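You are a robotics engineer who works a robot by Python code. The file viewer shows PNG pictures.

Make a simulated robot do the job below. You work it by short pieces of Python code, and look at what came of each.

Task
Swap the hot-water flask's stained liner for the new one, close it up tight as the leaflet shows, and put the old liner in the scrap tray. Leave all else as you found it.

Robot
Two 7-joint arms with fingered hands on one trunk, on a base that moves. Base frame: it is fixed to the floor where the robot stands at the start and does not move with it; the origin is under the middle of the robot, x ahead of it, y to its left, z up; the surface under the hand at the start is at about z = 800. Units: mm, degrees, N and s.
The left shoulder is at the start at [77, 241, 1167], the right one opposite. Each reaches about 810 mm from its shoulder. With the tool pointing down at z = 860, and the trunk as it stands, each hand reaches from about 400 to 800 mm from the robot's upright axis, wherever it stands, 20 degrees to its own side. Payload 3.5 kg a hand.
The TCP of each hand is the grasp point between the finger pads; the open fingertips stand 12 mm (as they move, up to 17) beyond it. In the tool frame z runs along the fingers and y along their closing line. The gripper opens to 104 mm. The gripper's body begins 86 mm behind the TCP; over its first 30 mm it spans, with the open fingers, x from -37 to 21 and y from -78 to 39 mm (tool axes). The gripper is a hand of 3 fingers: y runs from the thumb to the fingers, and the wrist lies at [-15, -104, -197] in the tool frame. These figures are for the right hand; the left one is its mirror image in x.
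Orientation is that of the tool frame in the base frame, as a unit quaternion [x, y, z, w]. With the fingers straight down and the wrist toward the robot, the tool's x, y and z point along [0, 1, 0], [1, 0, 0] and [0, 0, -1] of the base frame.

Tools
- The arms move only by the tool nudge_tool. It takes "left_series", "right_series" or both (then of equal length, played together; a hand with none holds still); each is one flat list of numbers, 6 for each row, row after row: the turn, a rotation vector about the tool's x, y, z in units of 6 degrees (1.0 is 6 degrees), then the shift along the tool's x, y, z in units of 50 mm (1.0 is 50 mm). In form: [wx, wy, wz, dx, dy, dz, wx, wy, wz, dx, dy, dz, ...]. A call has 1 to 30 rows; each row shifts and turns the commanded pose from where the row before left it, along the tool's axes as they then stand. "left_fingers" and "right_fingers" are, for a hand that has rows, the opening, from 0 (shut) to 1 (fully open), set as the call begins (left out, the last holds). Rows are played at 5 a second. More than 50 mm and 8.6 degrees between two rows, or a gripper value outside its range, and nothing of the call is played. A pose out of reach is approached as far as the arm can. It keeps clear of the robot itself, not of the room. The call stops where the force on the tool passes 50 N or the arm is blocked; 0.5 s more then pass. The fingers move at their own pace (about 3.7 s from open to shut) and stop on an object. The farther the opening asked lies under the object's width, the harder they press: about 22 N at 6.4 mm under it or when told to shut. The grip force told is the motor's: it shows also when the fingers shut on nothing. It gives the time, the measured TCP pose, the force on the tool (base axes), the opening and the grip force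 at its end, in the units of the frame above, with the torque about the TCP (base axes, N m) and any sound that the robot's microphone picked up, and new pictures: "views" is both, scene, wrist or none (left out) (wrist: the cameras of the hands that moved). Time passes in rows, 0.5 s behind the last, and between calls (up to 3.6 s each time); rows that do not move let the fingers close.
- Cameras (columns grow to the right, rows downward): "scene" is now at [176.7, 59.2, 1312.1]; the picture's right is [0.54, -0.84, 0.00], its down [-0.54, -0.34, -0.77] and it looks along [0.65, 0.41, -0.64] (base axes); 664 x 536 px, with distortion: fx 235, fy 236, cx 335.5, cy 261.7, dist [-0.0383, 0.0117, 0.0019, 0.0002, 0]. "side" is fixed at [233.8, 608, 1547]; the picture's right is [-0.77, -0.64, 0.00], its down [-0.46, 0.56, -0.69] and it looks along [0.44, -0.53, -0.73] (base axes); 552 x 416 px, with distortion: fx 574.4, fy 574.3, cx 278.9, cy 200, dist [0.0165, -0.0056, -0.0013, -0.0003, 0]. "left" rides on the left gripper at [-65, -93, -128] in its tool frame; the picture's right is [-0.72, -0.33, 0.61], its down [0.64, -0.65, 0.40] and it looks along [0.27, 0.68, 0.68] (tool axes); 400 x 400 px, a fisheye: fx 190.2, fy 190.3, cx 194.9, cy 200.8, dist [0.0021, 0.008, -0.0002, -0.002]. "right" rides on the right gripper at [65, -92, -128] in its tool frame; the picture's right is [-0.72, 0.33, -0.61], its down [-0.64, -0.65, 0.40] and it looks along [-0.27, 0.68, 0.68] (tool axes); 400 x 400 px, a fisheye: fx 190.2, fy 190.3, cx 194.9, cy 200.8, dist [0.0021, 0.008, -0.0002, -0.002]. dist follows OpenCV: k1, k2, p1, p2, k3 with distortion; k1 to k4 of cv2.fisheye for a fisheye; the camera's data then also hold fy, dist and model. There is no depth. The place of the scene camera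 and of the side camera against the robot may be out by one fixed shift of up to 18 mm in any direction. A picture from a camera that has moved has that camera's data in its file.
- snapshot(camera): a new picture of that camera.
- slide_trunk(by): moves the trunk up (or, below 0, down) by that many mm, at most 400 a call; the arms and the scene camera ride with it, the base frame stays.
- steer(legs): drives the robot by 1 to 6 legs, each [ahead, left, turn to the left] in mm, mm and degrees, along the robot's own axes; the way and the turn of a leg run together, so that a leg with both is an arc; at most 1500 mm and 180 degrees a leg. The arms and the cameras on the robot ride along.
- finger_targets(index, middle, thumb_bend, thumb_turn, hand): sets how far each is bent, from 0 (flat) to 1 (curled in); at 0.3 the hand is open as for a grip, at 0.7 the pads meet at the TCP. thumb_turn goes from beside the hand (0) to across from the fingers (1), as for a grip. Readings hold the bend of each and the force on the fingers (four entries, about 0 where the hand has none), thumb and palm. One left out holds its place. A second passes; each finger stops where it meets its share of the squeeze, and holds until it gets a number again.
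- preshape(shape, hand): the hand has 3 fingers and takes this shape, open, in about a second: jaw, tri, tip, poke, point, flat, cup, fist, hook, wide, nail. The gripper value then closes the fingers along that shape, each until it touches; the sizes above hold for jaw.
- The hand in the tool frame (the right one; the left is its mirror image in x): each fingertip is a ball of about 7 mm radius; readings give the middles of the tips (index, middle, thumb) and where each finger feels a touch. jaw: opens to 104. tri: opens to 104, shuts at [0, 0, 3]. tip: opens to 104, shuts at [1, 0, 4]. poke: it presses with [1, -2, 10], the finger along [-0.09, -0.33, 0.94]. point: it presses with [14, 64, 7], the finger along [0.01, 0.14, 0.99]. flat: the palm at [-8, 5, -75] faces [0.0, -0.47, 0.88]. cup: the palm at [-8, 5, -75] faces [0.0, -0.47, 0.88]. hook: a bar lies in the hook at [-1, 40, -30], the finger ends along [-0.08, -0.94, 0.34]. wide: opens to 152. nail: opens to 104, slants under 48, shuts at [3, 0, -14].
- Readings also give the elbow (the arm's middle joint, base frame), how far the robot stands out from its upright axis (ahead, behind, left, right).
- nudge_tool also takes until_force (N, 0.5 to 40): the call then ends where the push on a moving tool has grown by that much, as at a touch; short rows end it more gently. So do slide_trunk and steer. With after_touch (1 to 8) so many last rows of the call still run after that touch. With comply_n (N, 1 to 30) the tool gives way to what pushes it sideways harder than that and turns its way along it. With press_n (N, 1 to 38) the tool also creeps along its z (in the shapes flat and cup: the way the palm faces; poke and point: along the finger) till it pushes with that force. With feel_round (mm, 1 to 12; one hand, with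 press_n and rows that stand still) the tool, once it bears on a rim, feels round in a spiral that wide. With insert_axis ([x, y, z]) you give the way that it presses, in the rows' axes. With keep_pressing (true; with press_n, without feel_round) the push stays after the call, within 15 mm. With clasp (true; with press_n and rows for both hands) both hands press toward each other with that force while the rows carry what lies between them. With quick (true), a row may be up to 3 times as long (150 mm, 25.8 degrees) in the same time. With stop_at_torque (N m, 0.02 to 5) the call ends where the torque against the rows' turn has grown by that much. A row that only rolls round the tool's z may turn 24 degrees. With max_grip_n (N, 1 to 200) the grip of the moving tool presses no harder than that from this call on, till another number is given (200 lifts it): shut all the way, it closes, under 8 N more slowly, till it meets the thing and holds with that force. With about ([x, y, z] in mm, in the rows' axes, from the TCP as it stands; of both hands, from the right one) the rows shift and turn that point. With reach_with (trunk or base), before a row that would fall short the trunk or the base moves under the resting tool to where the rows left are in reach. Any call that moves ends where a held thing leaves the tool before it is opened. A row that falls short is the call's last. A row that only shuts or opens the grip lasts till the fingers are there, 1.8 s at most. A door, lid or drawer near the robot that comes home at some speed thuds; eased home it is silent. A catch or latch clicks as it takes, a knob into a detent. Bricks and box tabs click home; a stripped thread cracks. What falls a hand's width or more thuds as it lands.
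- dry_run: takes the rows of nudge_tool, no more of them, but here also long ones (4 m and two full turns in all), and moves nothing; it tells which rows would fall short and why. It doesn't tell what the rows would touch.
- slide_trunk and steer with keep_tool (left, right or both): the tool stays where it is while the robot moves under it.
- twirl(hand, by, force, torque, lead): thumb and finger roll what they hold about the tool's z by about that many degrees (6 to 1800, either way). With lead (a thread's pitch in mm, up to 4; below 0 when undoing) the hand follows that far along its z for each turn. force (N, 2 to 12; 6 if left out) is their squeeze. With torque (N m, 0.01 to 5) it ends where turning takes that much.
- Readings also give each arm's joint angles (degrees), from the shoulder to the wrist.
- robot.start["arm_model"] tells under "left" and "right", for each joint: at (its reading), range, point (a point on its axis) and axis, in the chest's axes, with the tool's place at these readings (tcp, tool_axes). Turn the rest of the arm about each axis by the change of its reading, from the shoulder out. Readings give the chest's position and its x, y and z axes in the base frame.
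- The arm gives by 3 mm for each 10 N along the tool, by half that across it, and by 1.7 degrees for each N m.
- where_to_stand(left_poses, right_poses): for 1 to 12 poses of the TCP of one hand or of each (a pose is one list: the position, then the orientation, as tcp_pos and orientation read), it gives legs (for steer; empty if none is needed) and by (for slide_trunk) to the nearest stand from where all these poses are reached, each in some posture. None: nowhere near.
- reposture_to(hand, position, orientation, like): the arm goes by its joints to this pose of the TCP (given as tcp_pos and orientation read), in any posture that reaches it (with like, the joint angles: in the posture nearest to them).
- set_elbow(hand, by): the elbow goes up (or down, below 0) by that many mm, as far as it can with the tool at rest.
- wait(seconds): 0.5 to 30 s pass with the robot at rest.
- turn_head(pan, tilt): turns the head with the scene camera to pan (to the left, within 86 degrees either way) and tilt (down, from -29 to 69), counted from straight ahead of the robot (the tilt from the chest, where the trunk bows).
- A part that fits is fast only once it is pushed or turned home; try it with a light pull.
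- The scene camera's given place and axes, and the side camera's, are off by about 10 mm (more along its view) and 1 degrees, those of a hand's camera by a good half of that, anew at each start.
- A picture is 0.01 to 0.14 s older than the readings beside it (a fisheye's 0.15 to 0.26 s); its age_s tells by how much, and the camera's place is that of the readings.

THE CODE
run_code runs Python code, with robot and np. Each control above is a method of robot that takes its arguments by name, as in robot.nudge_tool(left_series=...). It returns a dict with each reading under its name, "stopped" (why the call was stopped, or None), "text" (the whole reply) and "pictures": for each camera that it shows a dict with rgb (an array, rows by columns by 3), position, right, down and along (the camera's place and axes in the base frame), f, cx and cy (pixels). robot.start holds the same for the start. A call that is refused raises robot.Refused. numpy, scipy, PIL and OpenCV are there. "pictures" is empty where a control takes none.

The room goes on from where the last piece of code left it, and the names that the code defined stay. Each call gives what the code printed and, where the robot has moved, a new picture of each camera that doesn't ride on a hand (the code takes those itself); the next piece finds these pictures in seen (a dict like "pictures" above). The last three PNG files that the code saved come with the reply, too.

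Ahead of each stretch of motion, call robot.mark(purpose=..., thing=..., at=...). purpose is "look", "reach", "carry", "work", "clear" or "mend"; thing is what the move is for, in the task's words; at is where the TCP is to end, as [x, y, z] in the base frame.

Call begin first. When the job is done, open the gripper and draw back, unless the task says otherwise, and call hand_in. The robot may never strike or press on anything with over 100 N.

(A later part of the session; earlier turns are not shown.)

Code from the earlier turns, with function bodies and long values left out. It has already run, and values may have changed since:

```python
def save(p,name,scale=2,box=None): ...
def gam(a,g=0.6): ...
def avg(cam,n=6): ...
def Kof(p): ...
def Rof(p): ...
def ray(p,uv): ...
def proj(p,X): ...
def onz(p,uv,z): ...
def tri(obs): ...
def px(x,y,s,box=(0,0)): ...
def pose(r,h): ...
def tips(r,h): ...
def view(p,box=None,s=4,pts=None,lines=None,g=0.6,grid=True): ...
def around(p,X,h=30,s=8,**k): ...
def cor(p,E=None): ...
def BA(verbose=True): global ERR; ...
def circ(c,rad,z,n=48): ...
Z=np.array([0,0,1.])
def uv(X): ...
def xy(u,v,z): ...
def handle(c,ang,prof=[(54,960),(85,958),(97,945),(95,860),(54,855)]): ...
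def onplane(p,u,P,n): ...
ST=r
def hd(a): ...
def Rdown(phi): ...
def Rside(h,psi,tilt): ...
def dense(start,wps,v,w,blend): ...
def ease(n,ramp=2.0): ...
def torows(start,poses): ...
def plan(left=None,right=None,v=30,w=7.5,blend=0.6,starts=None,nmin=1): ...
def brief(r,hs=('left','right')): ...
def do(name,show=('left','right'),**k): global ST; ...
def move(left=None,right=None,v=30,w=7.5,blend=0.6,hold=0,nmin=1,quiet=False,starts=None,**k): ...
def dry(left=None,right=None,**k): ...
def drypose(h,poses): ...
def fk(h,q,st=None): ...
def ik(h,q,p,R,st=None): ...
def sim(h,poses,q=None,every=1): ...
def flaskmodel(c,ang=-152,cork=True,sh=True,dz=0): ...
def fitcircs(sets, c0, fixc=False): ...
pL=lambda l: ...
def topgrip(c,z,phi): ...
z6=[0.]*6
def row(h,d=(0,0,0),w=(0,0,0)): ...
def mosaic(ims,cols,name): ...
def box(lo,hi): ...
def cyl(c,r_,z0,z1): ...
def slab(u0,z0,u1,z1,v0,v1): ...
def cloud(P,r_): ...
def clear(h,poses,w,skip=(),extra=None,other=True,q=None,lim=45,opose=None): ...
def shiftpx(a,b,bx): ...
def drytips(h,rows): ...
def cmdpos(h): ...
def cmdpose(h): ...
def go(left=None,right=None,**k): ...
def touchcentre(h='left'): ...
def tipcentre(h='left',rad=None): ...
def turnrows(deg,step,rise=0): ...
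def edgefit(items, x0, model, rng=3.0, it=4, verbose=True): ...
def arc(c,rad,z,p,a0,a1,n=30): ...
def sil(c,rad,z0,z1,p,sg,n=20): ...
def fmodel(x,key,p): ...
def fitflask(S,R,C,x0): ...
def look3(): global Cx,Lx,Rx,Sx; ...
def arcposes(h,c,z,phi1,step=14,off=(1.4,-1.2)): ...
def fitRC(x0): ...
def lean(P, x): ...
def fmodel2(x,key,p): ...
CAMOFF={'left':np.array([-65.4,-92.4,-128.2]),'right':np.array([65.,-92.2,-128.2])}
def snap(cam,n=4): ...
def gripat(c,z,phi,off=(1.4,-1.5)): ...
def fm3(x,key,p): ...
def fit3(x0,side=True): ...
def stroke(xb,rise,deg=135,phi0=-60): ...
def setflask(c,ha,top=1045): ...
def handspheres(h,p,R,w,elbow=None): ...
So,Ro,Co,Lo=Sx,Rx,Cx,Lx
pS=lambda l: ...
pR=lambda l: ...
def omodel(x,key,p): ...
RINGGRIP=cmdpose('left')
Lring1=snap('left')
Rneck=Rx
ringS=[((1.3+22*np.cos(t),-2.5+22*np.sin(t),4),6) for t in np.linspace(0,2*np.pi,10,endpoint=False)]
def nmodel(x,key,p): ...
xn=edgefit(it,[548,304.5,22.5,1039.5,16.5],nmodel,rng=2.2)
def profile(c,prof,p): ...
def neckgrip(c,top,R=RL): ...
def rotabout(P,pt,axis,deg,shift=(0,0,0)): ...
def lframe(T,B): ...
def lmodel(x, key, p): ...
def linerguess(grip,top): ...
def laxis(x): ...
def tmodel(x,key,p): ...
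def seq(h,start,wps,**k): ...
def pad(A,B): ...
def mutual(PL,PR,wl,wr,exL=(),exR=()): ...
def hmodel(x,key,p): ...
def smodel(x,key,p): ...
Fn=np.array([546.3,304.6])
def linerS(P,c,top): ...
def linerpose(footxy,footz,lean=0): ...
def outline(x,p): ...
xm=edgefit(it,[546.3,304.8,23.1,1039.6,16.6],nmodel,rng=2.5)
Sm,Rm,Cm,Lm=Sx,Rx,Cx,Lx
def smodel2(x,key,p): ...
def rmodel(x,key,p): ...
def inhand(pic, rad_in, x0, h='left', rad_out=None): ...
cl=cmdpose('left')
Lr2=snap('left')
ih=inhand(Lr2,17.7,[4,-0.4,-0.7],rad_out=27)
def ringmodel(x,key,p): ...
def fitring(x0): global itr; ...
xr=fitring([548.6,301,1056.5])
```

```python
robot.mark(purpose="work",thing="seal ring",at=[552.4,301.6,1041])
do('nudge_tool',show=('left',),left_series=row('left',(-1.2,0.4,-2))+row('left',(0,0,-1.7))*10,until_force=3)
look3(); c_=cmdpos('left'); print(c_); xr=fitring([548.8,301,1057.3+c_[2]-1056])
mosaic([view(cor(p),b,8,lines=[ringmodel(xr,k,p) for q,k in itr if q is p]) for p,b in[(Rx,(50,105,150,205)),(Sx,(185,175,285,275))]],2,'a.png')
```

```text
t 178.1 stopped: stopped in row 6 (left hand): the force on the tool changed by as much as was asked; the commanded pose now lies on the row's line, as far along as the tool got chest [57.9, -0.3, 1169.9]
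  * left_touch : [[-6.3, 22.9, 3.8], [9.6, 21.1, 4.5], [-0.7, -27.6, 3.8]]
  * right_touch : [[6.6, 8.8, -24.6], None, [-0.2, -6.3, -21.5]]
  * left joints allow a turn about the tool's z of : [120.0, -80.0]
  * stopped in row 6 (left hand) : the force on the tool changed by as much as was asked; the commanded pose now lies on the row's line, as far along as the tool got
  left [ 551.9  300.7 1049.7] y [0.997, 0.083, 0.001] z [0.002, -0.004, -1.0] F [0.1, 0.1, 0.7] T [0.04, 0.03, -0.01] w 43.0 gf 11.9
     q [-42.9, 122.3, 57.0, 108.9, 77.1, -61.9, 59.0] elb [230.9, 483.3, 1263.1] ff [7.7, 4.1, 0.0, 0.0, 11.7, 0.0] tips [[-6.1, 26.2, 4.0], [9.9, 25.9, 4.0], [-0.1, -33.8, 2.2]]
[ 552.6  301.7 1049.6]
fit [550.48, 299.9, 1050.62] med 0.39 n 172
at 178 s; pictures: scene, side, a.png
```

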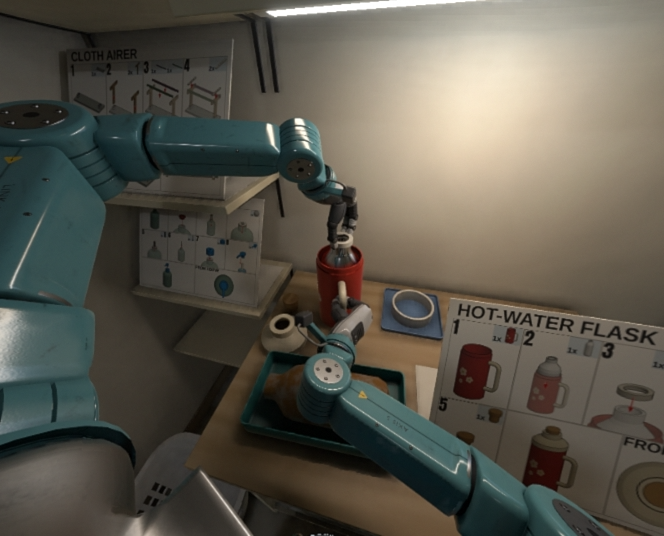

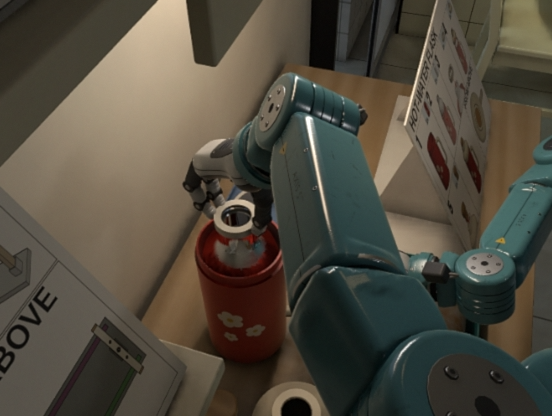

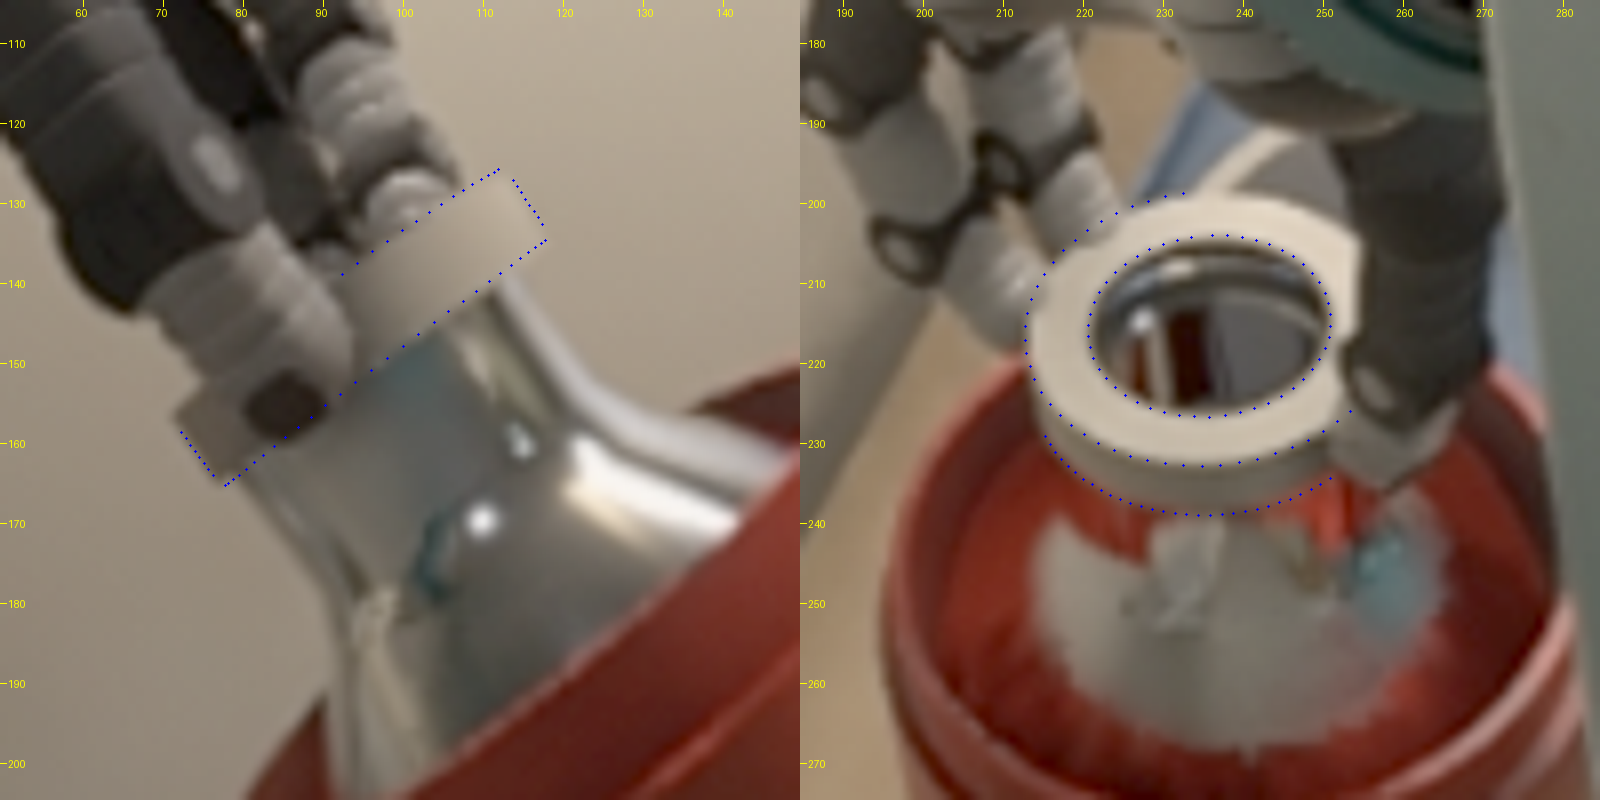

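```python
do('nudge_tool',show=('left',),left_series=row('left',(-0.75,0.45,0))*2+z6*6,press_n=3)
look3(); c_=pose(ST,'left')[0]; print(cmdpos('left')); xr=fitring([548.8,300.8,c_[2]+1.2])
mosaic([view(cor(p),b,8,lines=[ringmodel(xr,k,p) for q,k in itr if q is p]) for p,b in[(Rx,(50,105,150,205)),(Sx,(185,175,285,275))]],2,'a.png')
```

```text
t 179.9 stopped: None chest [57.9, -0.4, 1169.9]
  * left_mean force : [0.42, -0.38, 2.62]
  * left_touch : [[-6.0, 22.3, 4.1], [9.2, 21.1, 3.6], [-0.5, -28.1, 3.1]]
  * right_mean force : [-0.49, 0.41, 0.13]
  * right_touch : [[6.7, 7.5, -24.5], None, [-0.9, -7.4, -20.4]]
  * left joints allow a turn about the tool's z of : [120.0, -80.0]
  left [ 551.3  301.6 1049.4] y [0.996, 0.086, 0.001] z [0.002, -0.004, -1.0] F [0.0, 0.4, 2.1] T [0.03, 0.09, -0.03] w 43.0 gf 12.2
     q [-42.8, 122.1, 56.9, 109.1, 77.1, -61.9, 59.0] elb [228.7, 484.5, 1263.2] ff [7.9, 4.1, 0.0, 0.0, 11.5, 0.0] tips [[-6.1, 26.2, 4.0], [9.9, 25.9, 4.0], [-0.1, -33.8, 2.2]]
[ 551.5  302.4 1048.4]
fit [549.4, 300.58, 1050.54] med 0.47 n 171
at 180 s; pictures: scene, side, a.png
```

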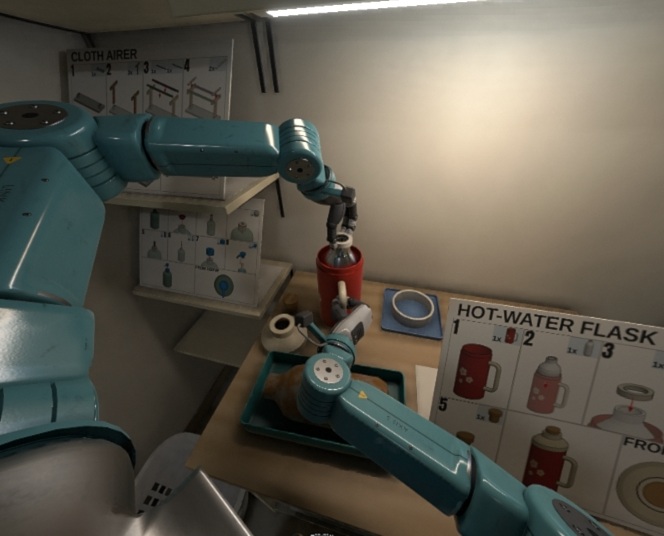

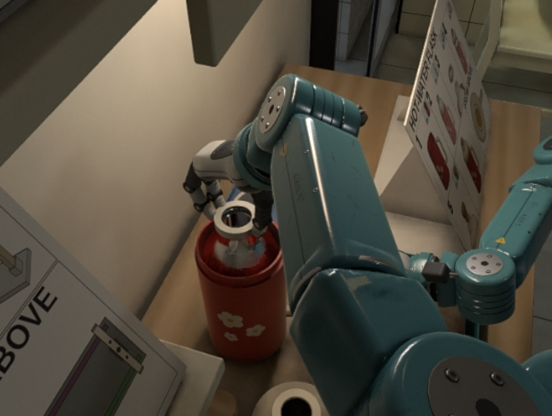

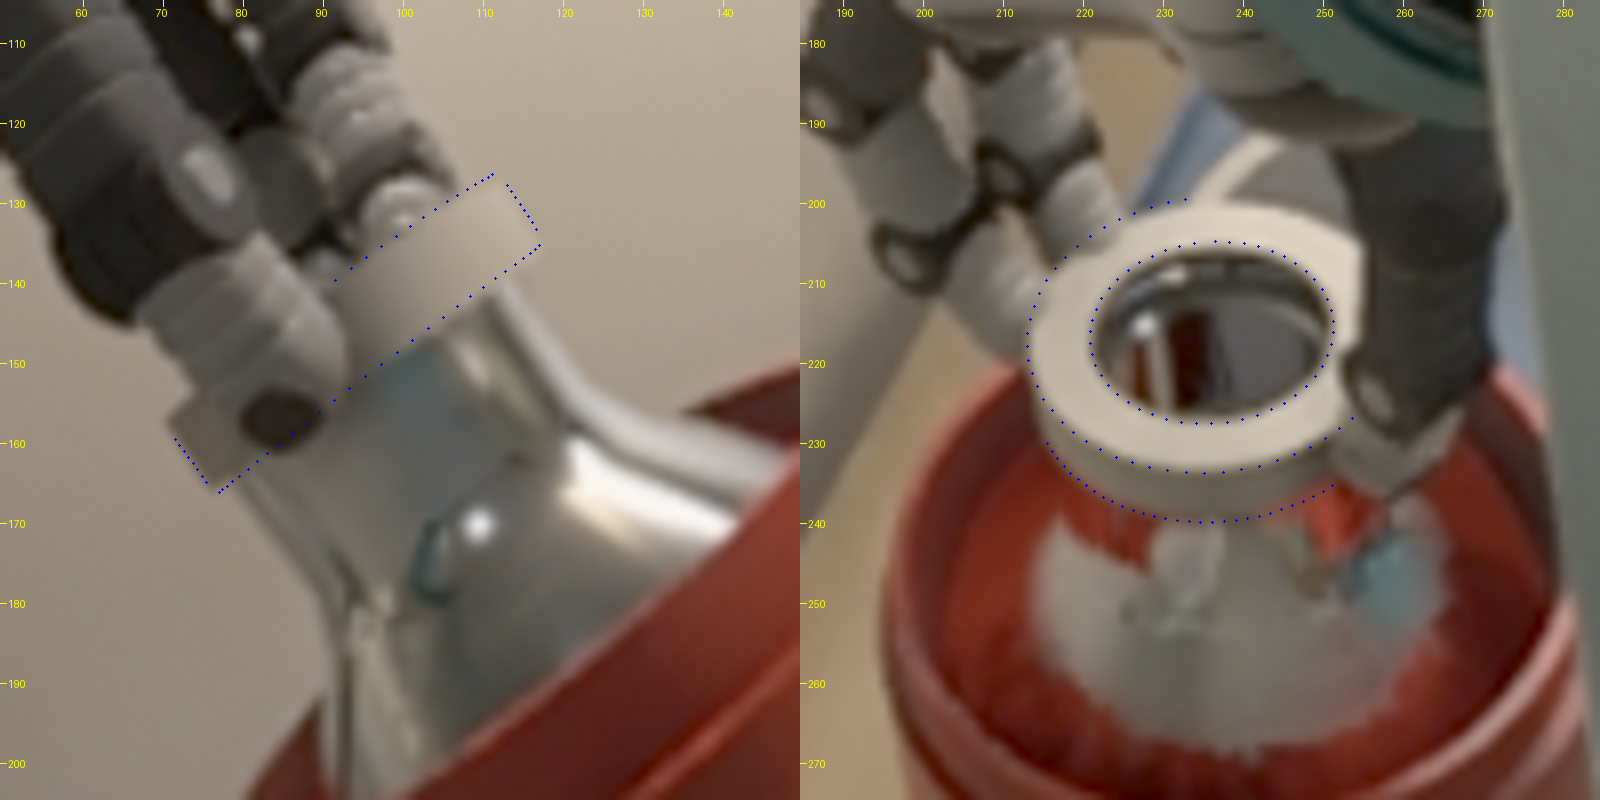

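```python
def two(x,key,p):
    return {'rin':lambda:arc(x[:2],17.7,1050.6,p,-175,175,50),'rout':lambda:arc(x[:2],26.8,1050.6,p,-20,200,50),'min':lambda:arc(x[2:4],16.8,1039.6,p,125,235,25),'mout':lambda:arc(x[2:4],23.1,1039.6,p,145,215,20)}[key]()
xa_=edgefit([(Lx,'rin'),(Lx,'rout'),(Lx,'min')],[549.4,303.6,548,303.6],two,rng=3)
xb_=edgefit([(Sx,'rin'),(Sx,'min')],[549.4,300.6,548,301],two,rng=1.8)
mosaic([view(cor(Lx),(160,200,245,285),10.5),view(cor(Lx),(160,200,245,285),10.5,lines=[two(xa_,k,Lx) for k in('rin','rout','min','mout')]),view(cor(Sx),(205,190,265,250),14),view(cor(Sx),(205,190,265,250),14,lines=[two(xb_,k,Sx) for k in('rin','rout','min','mout')])],2,'a.png')
```

```text
fit [548.18, 303.44, 549.03, 303.0] med 0.39 n 108
fit [549.37, 300.73, 546.15, 298.16] med 0.36 n 76
at 180 s; pictures: a.png
```

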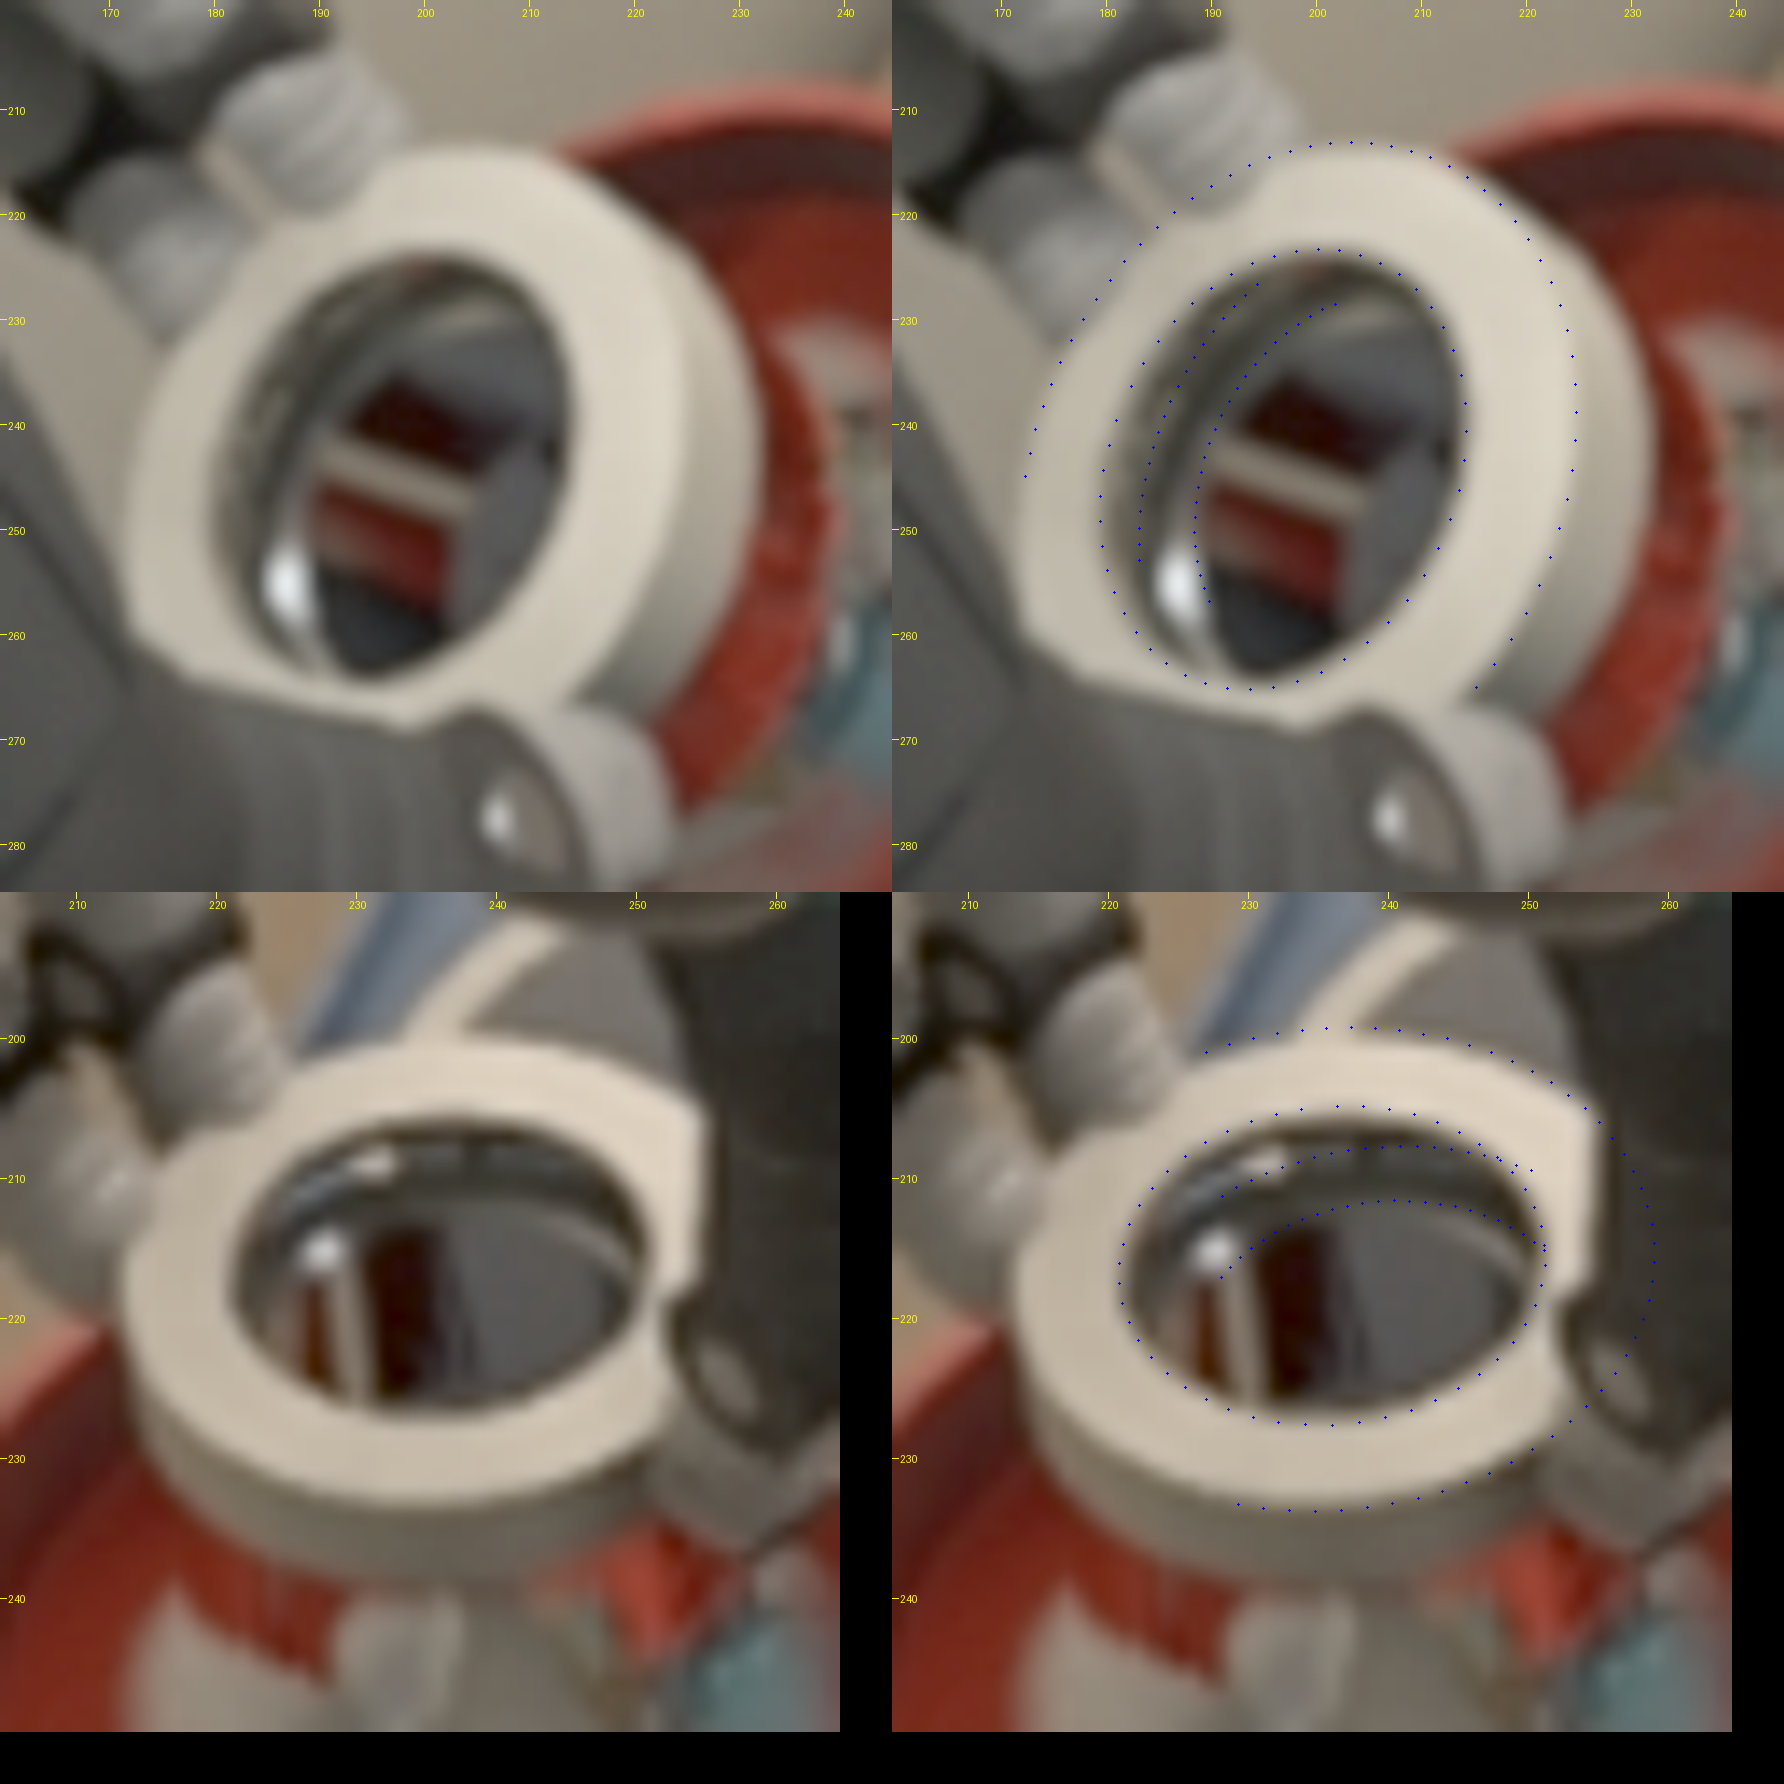

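```python
look3()
print(ST['text'][:2500])
mosaic([view(Rx,(40,90,170,220),5),view(Sx,(190,200,320,330),5),view(Lx,(140,170,320,330),4)],3,'a.png')
```

```text
t: 179.9
left_tcp_pos: [551.3, 301.6, 1049.4]
left_orientation: [0.676, 0.737, -0.001, 0.002]
left_ft_force: [0.0, 0.4, 2.1]
left_mean force: [0.42, -0.38, 2.62]
left_torque: [0.03, 0.09, -0.03]
left_grip_width: 43.0
left_finger_force: 12.2
left_shape: jaw
left_bend: [0.55, 0.55, 0.53, 1.0]
left_finger forces: [7.9, 4.1, 0.0, 0.0, 11.5, 0.0]
left_fingertips: [[-6.1, 26.2, 4.0], [9.9, 25.9, 4.0], [-0.1, -33.8, 2.2]]
left_touch: [[-6.0, 22.3, 4.1], [9.2, 21.1, 3.6], [-0.5, -28.1, 3.1]]
left_joint angles: [-42.8, 122.1, 56.9, 109.1, 77.1, -61.9, 59.0]
left_elbow: [228.7, 484.5, 1263.2]
right_tcp_pos: [477.8, 259.8, 931.7]
right_orientation: [0.724, 0.39, 0.499, -0.273]
right_ft_force: [-0.4, -0.3, -0.8]
right_mean force: [-0.49, 0.41, 0.13]
right_torque: [0.02, 0.04, 0.0]
right_grip_width: 0.0
right_finger_force: 9.1
right_shape: wide
right_bend: [0.7, 0.71, 0.7, 1.0]
right_finger forces: [6.5, 0.0, 0.0, 0.0, 6.5, 0.0]
right_fingertips: [[6.2, 4.1, 3.5], [-10.7, 4.0, 1.8], [0.3, -5.4, 3.9]]
right_touch: [[6.7, 7.5, -24.5], -, [-0.9, -7.4, -20.4]]
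right_joint angles: [56.4, -17.6, -87.8, 78.6, -24.8, -77.3, 157.6]
right_elbow: [279.5, -122.1, 978.8]
left joints allow a turn about the tool's z of: [120.0, -80.0]
trunk travel left (down, up): [-264.0, 491.0]
robot x, y, heading: [2.0, 0.6, 0.0]
stands out: [613.0, 240.0, 558.0, 307.0]
chest position: [57.9, -0.4, 1169.9]
chest axes: [[0.9874, 0.0, -0.1583], [0.0, 1.0, 0.0001], [0.1583, -0.0001, 0.9874]]
head pan, tilt: [34.9, 36.0]
at 180 s; pictures: scene, side, a.png
```

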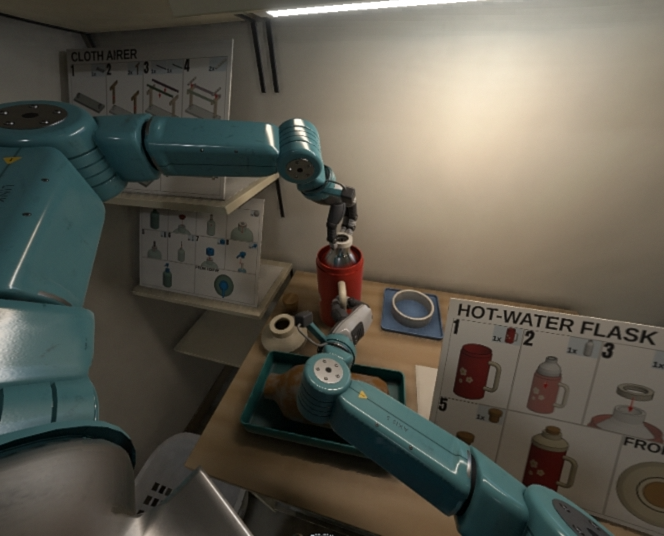

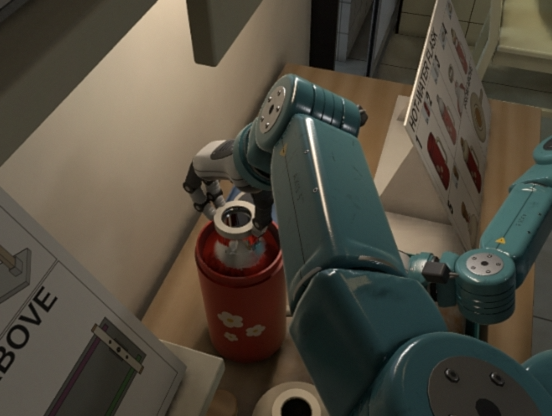

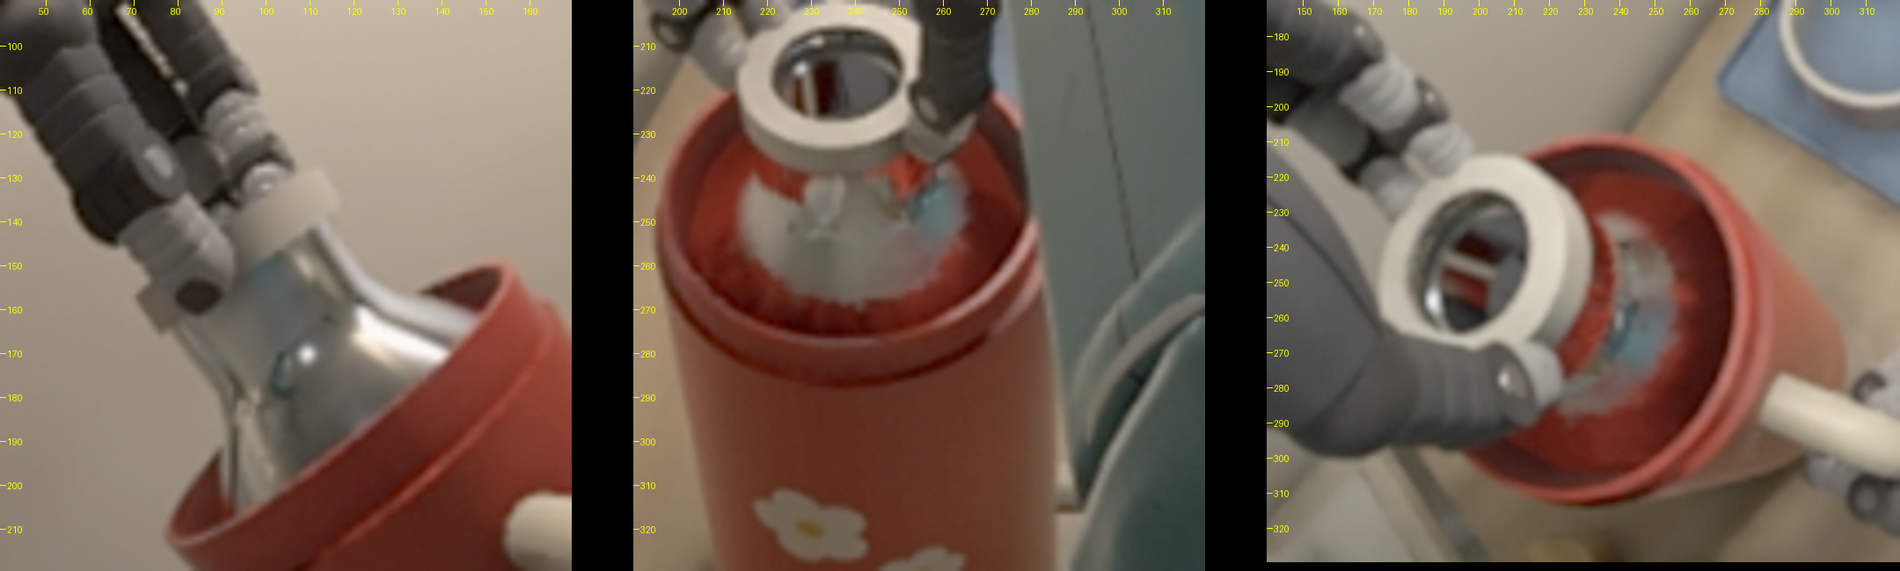

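```python
xr=fitring([549.4,300.6,1050.5]); print(xr)
mosaic([view(Rx,(60,120,130,190),9),view(Sx,(205,195,275,265),9),view(Lx,(160,205,240,285),7.8)],3,'a.png')
for k,p in dict(R=Rx,S=Sx,L=Lx,C=Cx).items(): print(k,np.round(p['position'],1))
print(cmdpose('left'))
```

```text
fit [549.36, 300.59, 1050.44] med 0.42 n 173
[ 549.4  300.6 1050.4]
R [ 349.2  228.6 1037.9]
S [ 233.8  608.  1547. ]
L [ 464.9  228.8 1177.3]
C [ 177.1   65.3 1319.5]
(array([ 551.5,  302.4, 1048.4]), array([[-0.1,  1. ,  0. ],
       [ 1. ,  0.1, -0. ],
       [-0. ,  0. , -1. ]]))
at 180 s; pictures: scene, side, a.png
```

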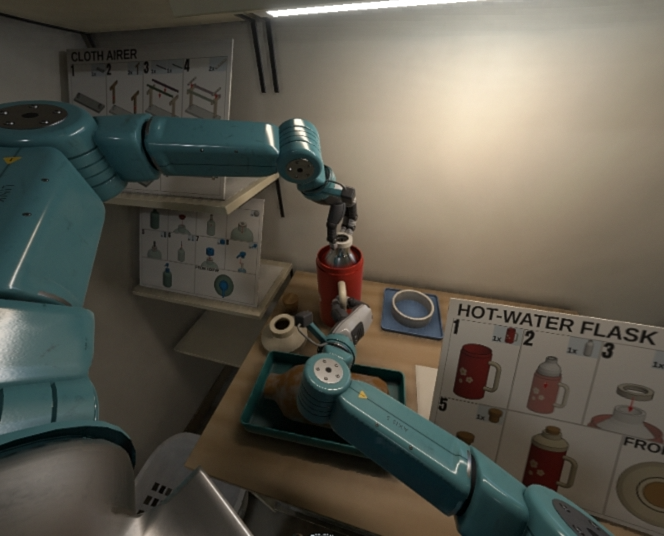

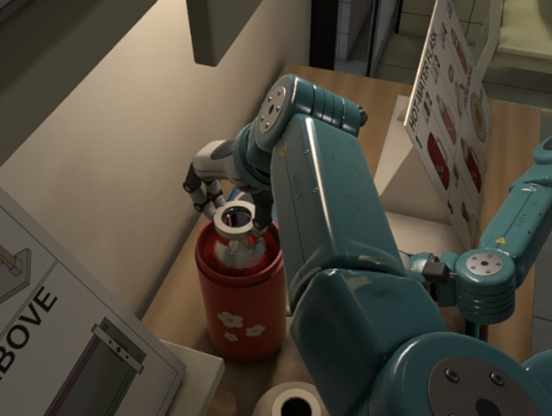

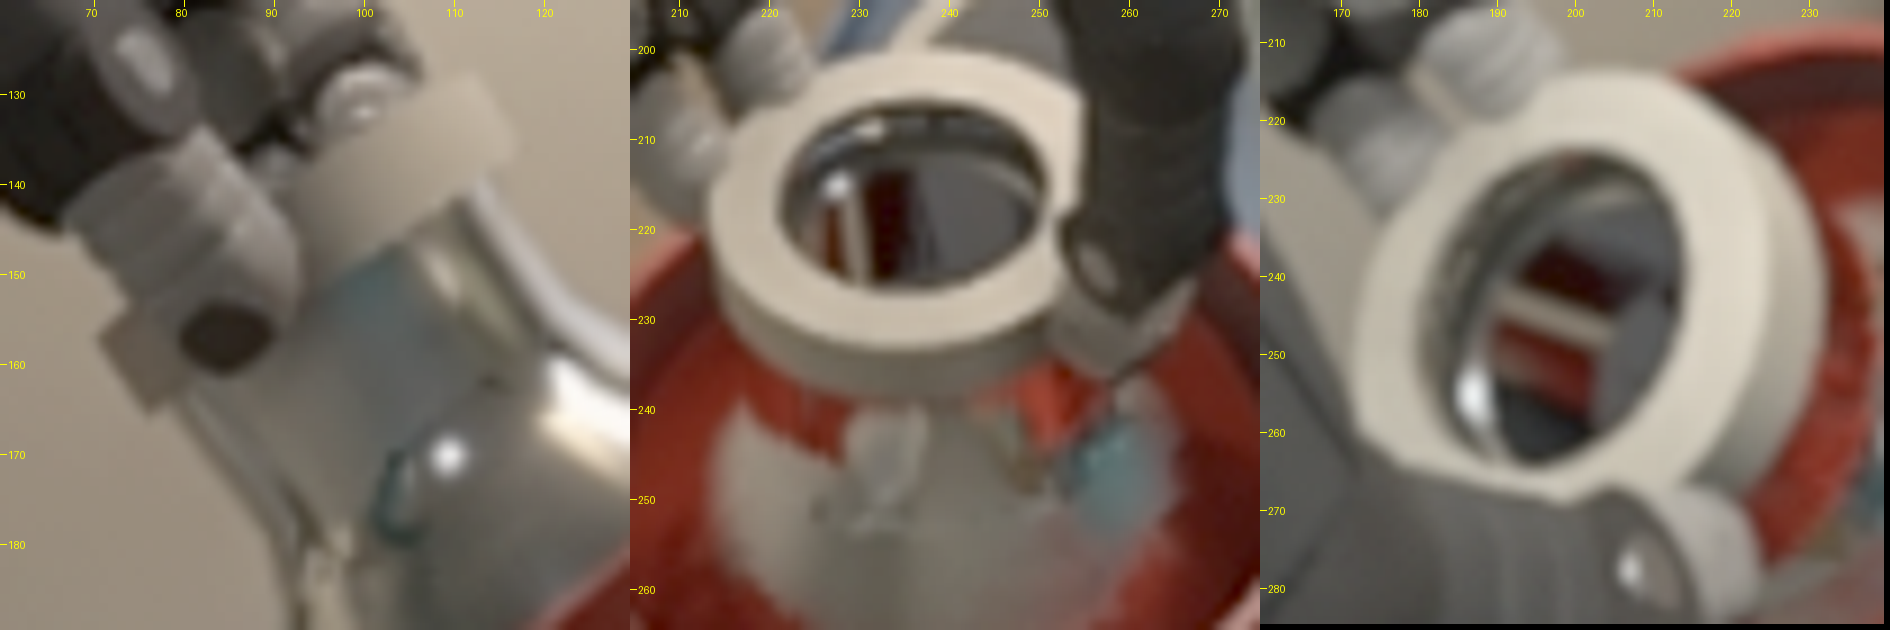

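```python
robot.mark(purpose='work',thing='seal ring',at=[550,302.9,1041])
rows=row('left',(0,0,2.2))+row('left',(-1.5,0.5,0))+z6
do('nudge_tool',left_series=rows)
look3(); xr=fitring([548,301,1051.5])
mosaic([view(Rx,(60,120,130,190),9),view(Sx,(205,195,275,265),9),view(Lx,(160,205,240,285),7.8)],3,'a.png')
```

```text
t 180.7 stopped: None chest [58.0, -0.3, 1169.9]
  * left_touch : [[-6.6, 23.1, 4.0], [9.1, 21.5, 4.4], [-1.5, -27.4, 2.6]]
  * right_touch : [[6.8, 8.5, -23.7], None, [0.0, -6.6, -21.0]]
  * left joints allow a turn about the tool's z of : [120.0, -80.0]
  left [ 549.   301.5 1051.5] y [0.996, 0.086, 0.003] z [0.003, -0.006, -1.0] F [0.4, -1.0, 1.0] T [0.02, -0.02, -0.03] w 43.0 gf 11.9
     q [-42.3, 121.6, 56.8, 109.7, 77.0, -62.1, 59.0] elb [224.4, 483.9, 1263.2] ff [7.8, 4.1, 0.0, 0.0, 11.4, 0.0] tips [[-6.1, 26.2, 4.0], [9.9, 25.9, 4.0], [-0.1, -33.8, 2.2]]
  right [477.9 259.8 931.7] y [0.837, -0.547, -0.006] z [0.51, 0.785, -0.353] F [-0.3, 0.1, 0.2] T [0.02, 0.05, 0.0] w 0.0 gf 9.3
     q [56.4, -17.6, -87.8, 78.6, -24.8, -77.3, 157.5] elb [279.5, -122.1, 978.8] ff [6.3, 0.0, 0.1, 0.1, 6.4, 0.0] tips [[6.2, 4.1, 3.5], [-10.7, 4.0, 1.8], [0.3, -5.4, 3.9]]
fit [547.67, 301.55, 1050.71] med 0.21 n 173
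at 181 s; pictures: scene, side, a.png
```

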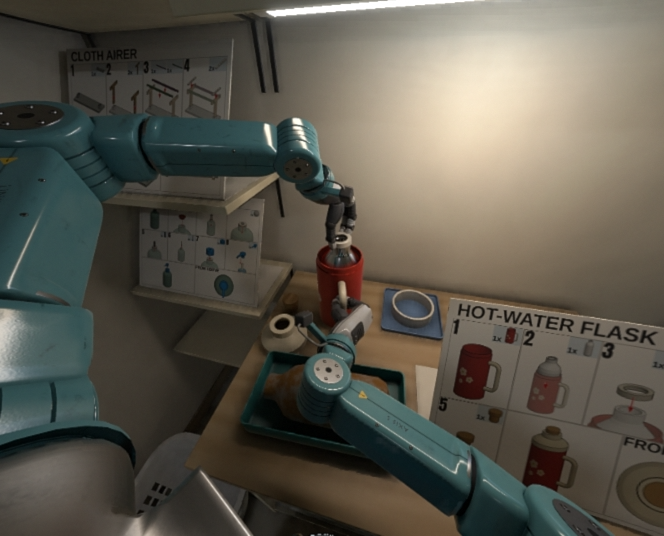

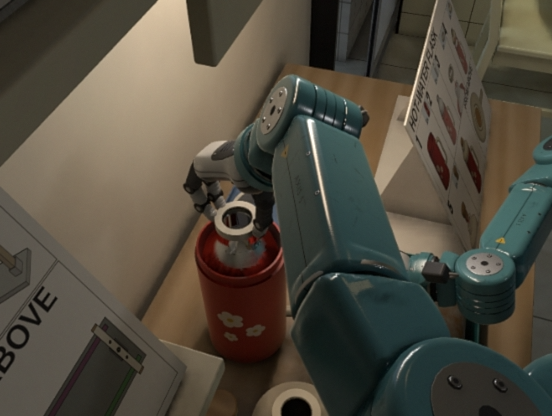

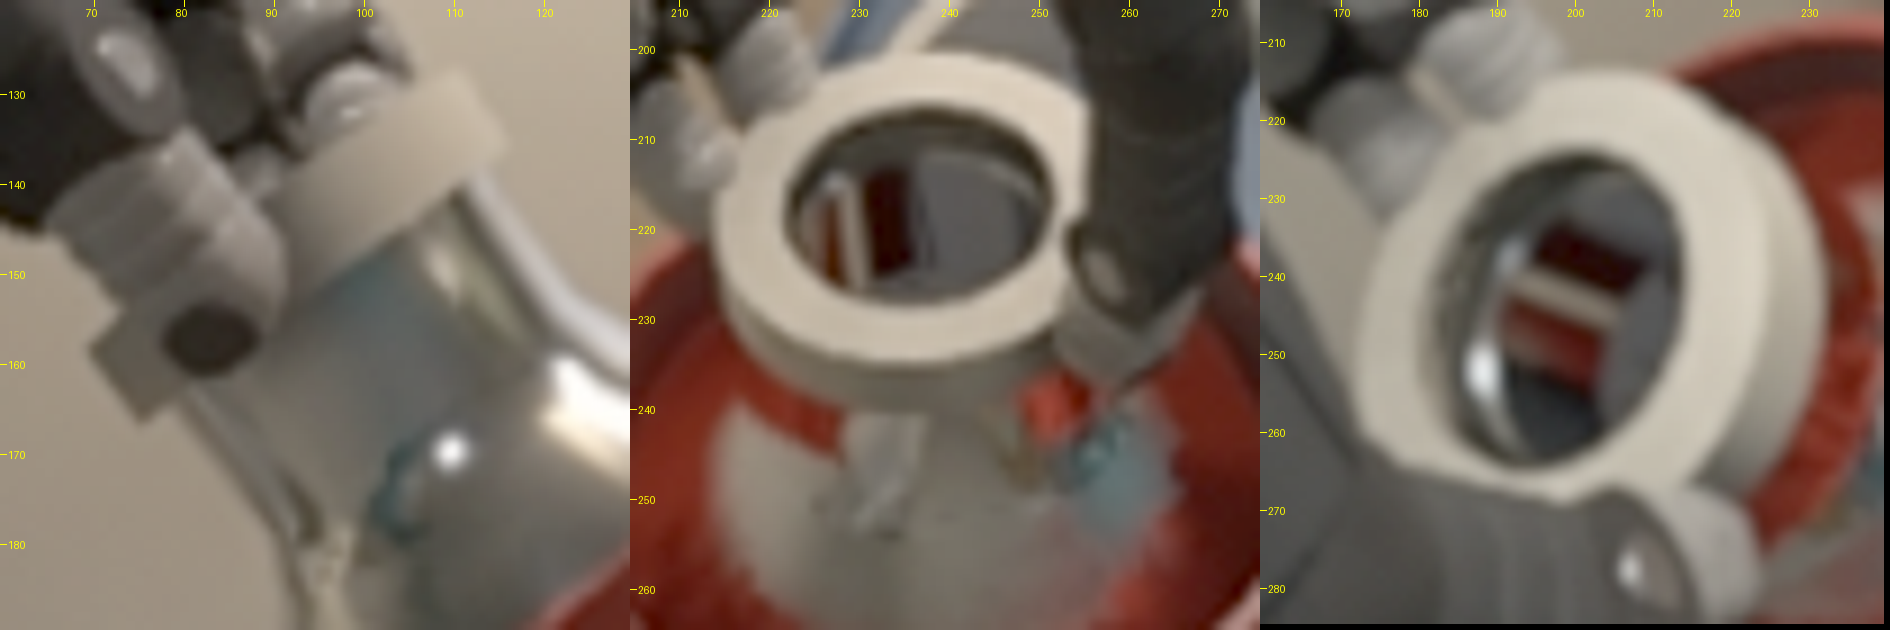

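```python
rows=row('left',(0,0,-1.2))*10
do('nudge_tool',left_series=rows,until_force=3.5)
look3(); p=pose(ST,'left')[0]; xr=fitring([547.7,301.5,p[2]+0.3]); print(cmdpos('left'))
mosaic([view(Rx,(60,120,130,190),9),view(Sx,(205,195,275,265),9),view(Lx,(160,205,240,285),7.8)],3,'a.png')
```

```text
t 183.3 stopped: stopped in row 10 (left hand): the force on the tool changed by as much as was asked; the commanded pose now lies on the row's line, as far along as the tool got chest [58.0, -0.3, 1169.9]
  * left_touch : [[-5.8, 23.1, 4.6], [9.1, 20.8, 4.1], [-1.3, -28.0, 3.0]]
  * right_touch : [[6.7, 9.4, -24.2], None, [0.2, -7.5, -20.6]]
  * left joints allow a turn about the tool's z of : [120.0, -80.0]
  * stopped in row 10 (left hand) : the force on the tool changed by as much as was asked; the commanded pose now lies on the row's line, as far along as the tool got
  left [ 550.5  302.1 1042.7] y [0.996, 0.086, 0.004] z [0.004, -0.004, -1.0] F [-0.4, 0.6, 1.6] T [0.02, -0.02, 0.0] w 43.0 gf 12.1
     q [-43.0, 121.6, 56.1, 110.0, 75.8, -61.2, 60.0] elb [227.7, 485.0, 1263.1] ff [7.8, 4.2, 0.0, 0.0, 11.6, 0.1] tips [[-6.1, 26.2, 4.0], [9.9, 25.9, 4.0], [-0.1, -33.8, 2.2]]
  right [478.  259.8 931.6] y [0.837, -0.547, -0.006] z [0.51, 0.785, -0.353] F [-0.2, -0.3, 0.9] T [0.09, 0.01, -0.02] w 0.0 gf 8.7
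     q [56.4, -17.6, -87.8, 78.6, -24.8, -77.3, 157.6] elb [279.5, -122.1, 978.8] ff [5.4, 0.0, 0.0, 0.1, 5.2, 0.0] tips [[6.2, 4.1, 3.5], [-10.7, 4.0, 1.8], [0.3, -5.4, 3.9]]
fit [548.01, 301.41, 1043.37] med 0.21 n 161
[ 549.9  302.8 1041.8]
at 183 s; pictures: scene, side, a.png
```

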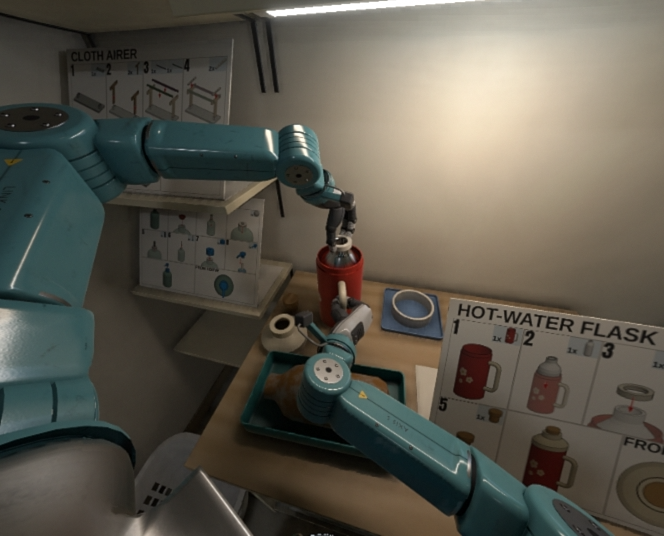

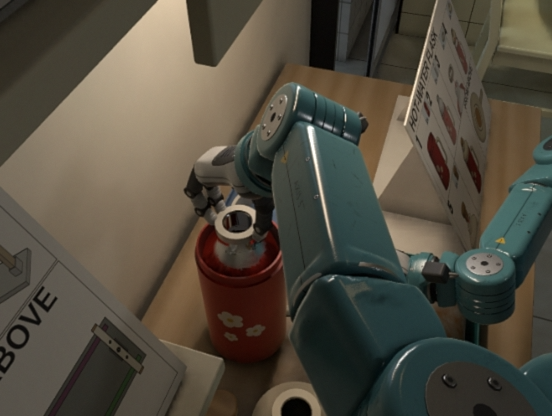

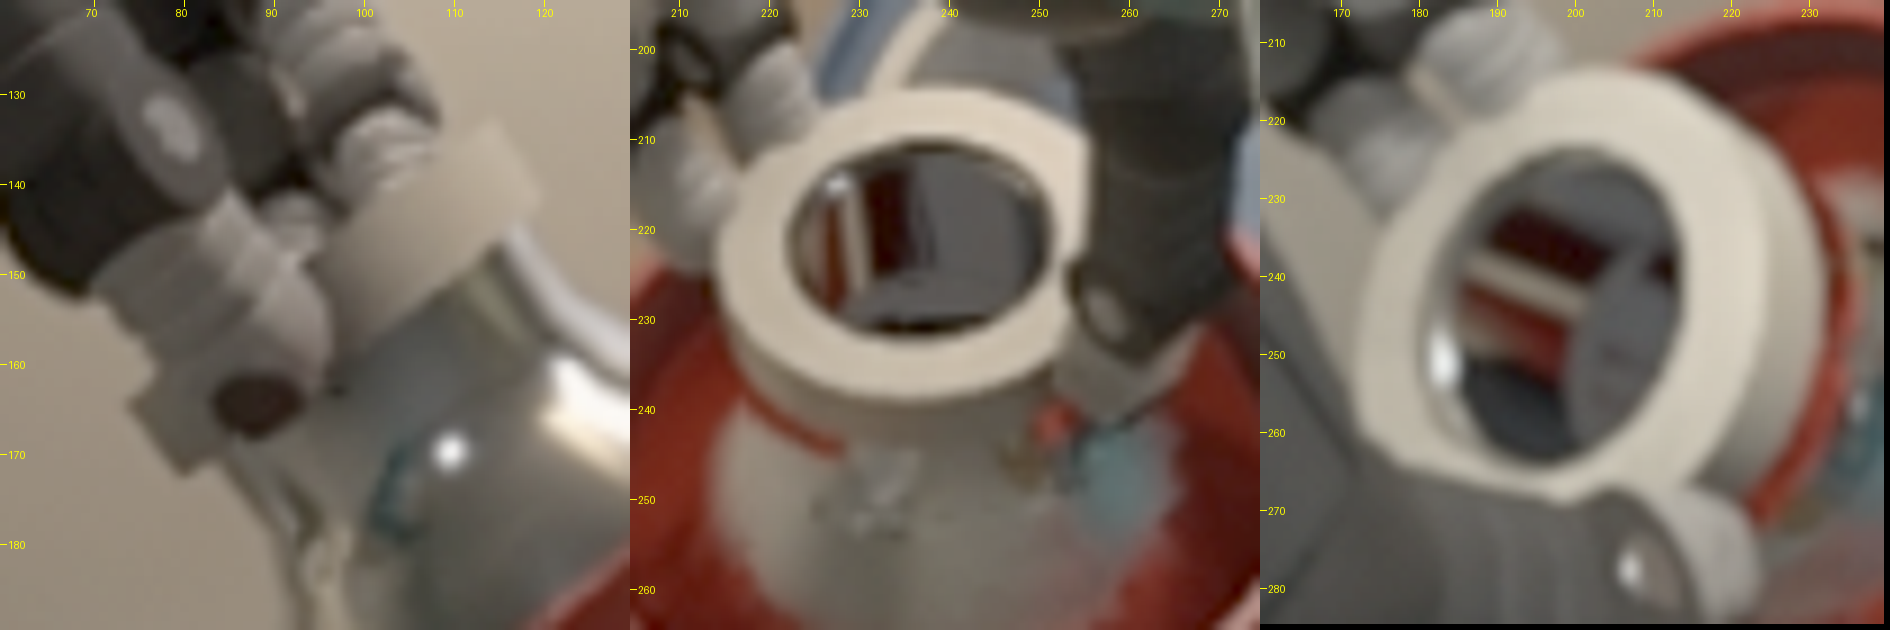

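```python
rows=row('left',(-0.75,0.45,-0.5))*2+row('left',(0,0,-0.7))*4
do('nudge_tool',left_series=rows,until_force=7)
look3(); p=pose(ST,'left')[0]; xr=fitring([546.7,302,1042.5]); print(cmdpos('left'))
print([l for l in ST['text'].split('\n') if 'sound' in l or 'heard' in l])
mosaic([view(Rx,(60,120,130,190),9),view(Sx,(205,195,275,265),9),view(Lx,(160,205,240,285),7.8)],3,'a.png')
```

```text
t 184.9 stopped: None chest [57.7, -0.5, 1170.0]
  * left_touch : [[-6.3, 22.7, 3.9], [9.1, 20.9, 4.1], [-0.7, -28.6, 2.1]]
  * right_touch : [[7.3, 7.6, -23.6], None, [0.4, -6.1, -20.2]]
  * left joints allow a turn about the tool's z of : [120.0, -90.0]
  left [ 548.9  303.5 1041.7] y [0.996, 0.086, 0.008] z [0.009, -0.002, -1.0] F [0.9, -0.6, 6.9] T [-0.03, -0.09, 0.03] w 43.0 gf 12.2
     q [-43.0, 121.3, 56.0, 110.3, 75.6, -61.0, 59.9] elb [227.1, 487.3, 1263.4] ff [8.4, 4.4, 0.0, 0.0, 11.5, 0.1] tips [[-6.1, 26.2, 4.0], [9.9, 25.9, 4.0], [-0.1, -33.8, 2.2]]
  right [477.9 259.8 931.6] y [0.837, -0.547, -0.006] z [0.51, 0.785, -0.353] F [0.4, 0.4, -0.2] T [0.04, 0.0, -0.02] w 0.0 gf 9.1
     q [56.4, -17.6, -87.8, 78.5, -24.8, -77.3, 157.6] elb [279.5, -122.1, 978.8] ff [5.3, 0.1, 0.0, 0.0, 5.3, 0.1] tips [[6.2, 4.1, 3.5], [-10.7, 4.0, 1.8], [0.3, -5.4, 3.9]]
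fit [546.96, 301.87, 1043.17] med 0.2 n 160
[ 548.5  303.7 1037.8]
[]
at 185 s; pictures: scene, side, a.png
```

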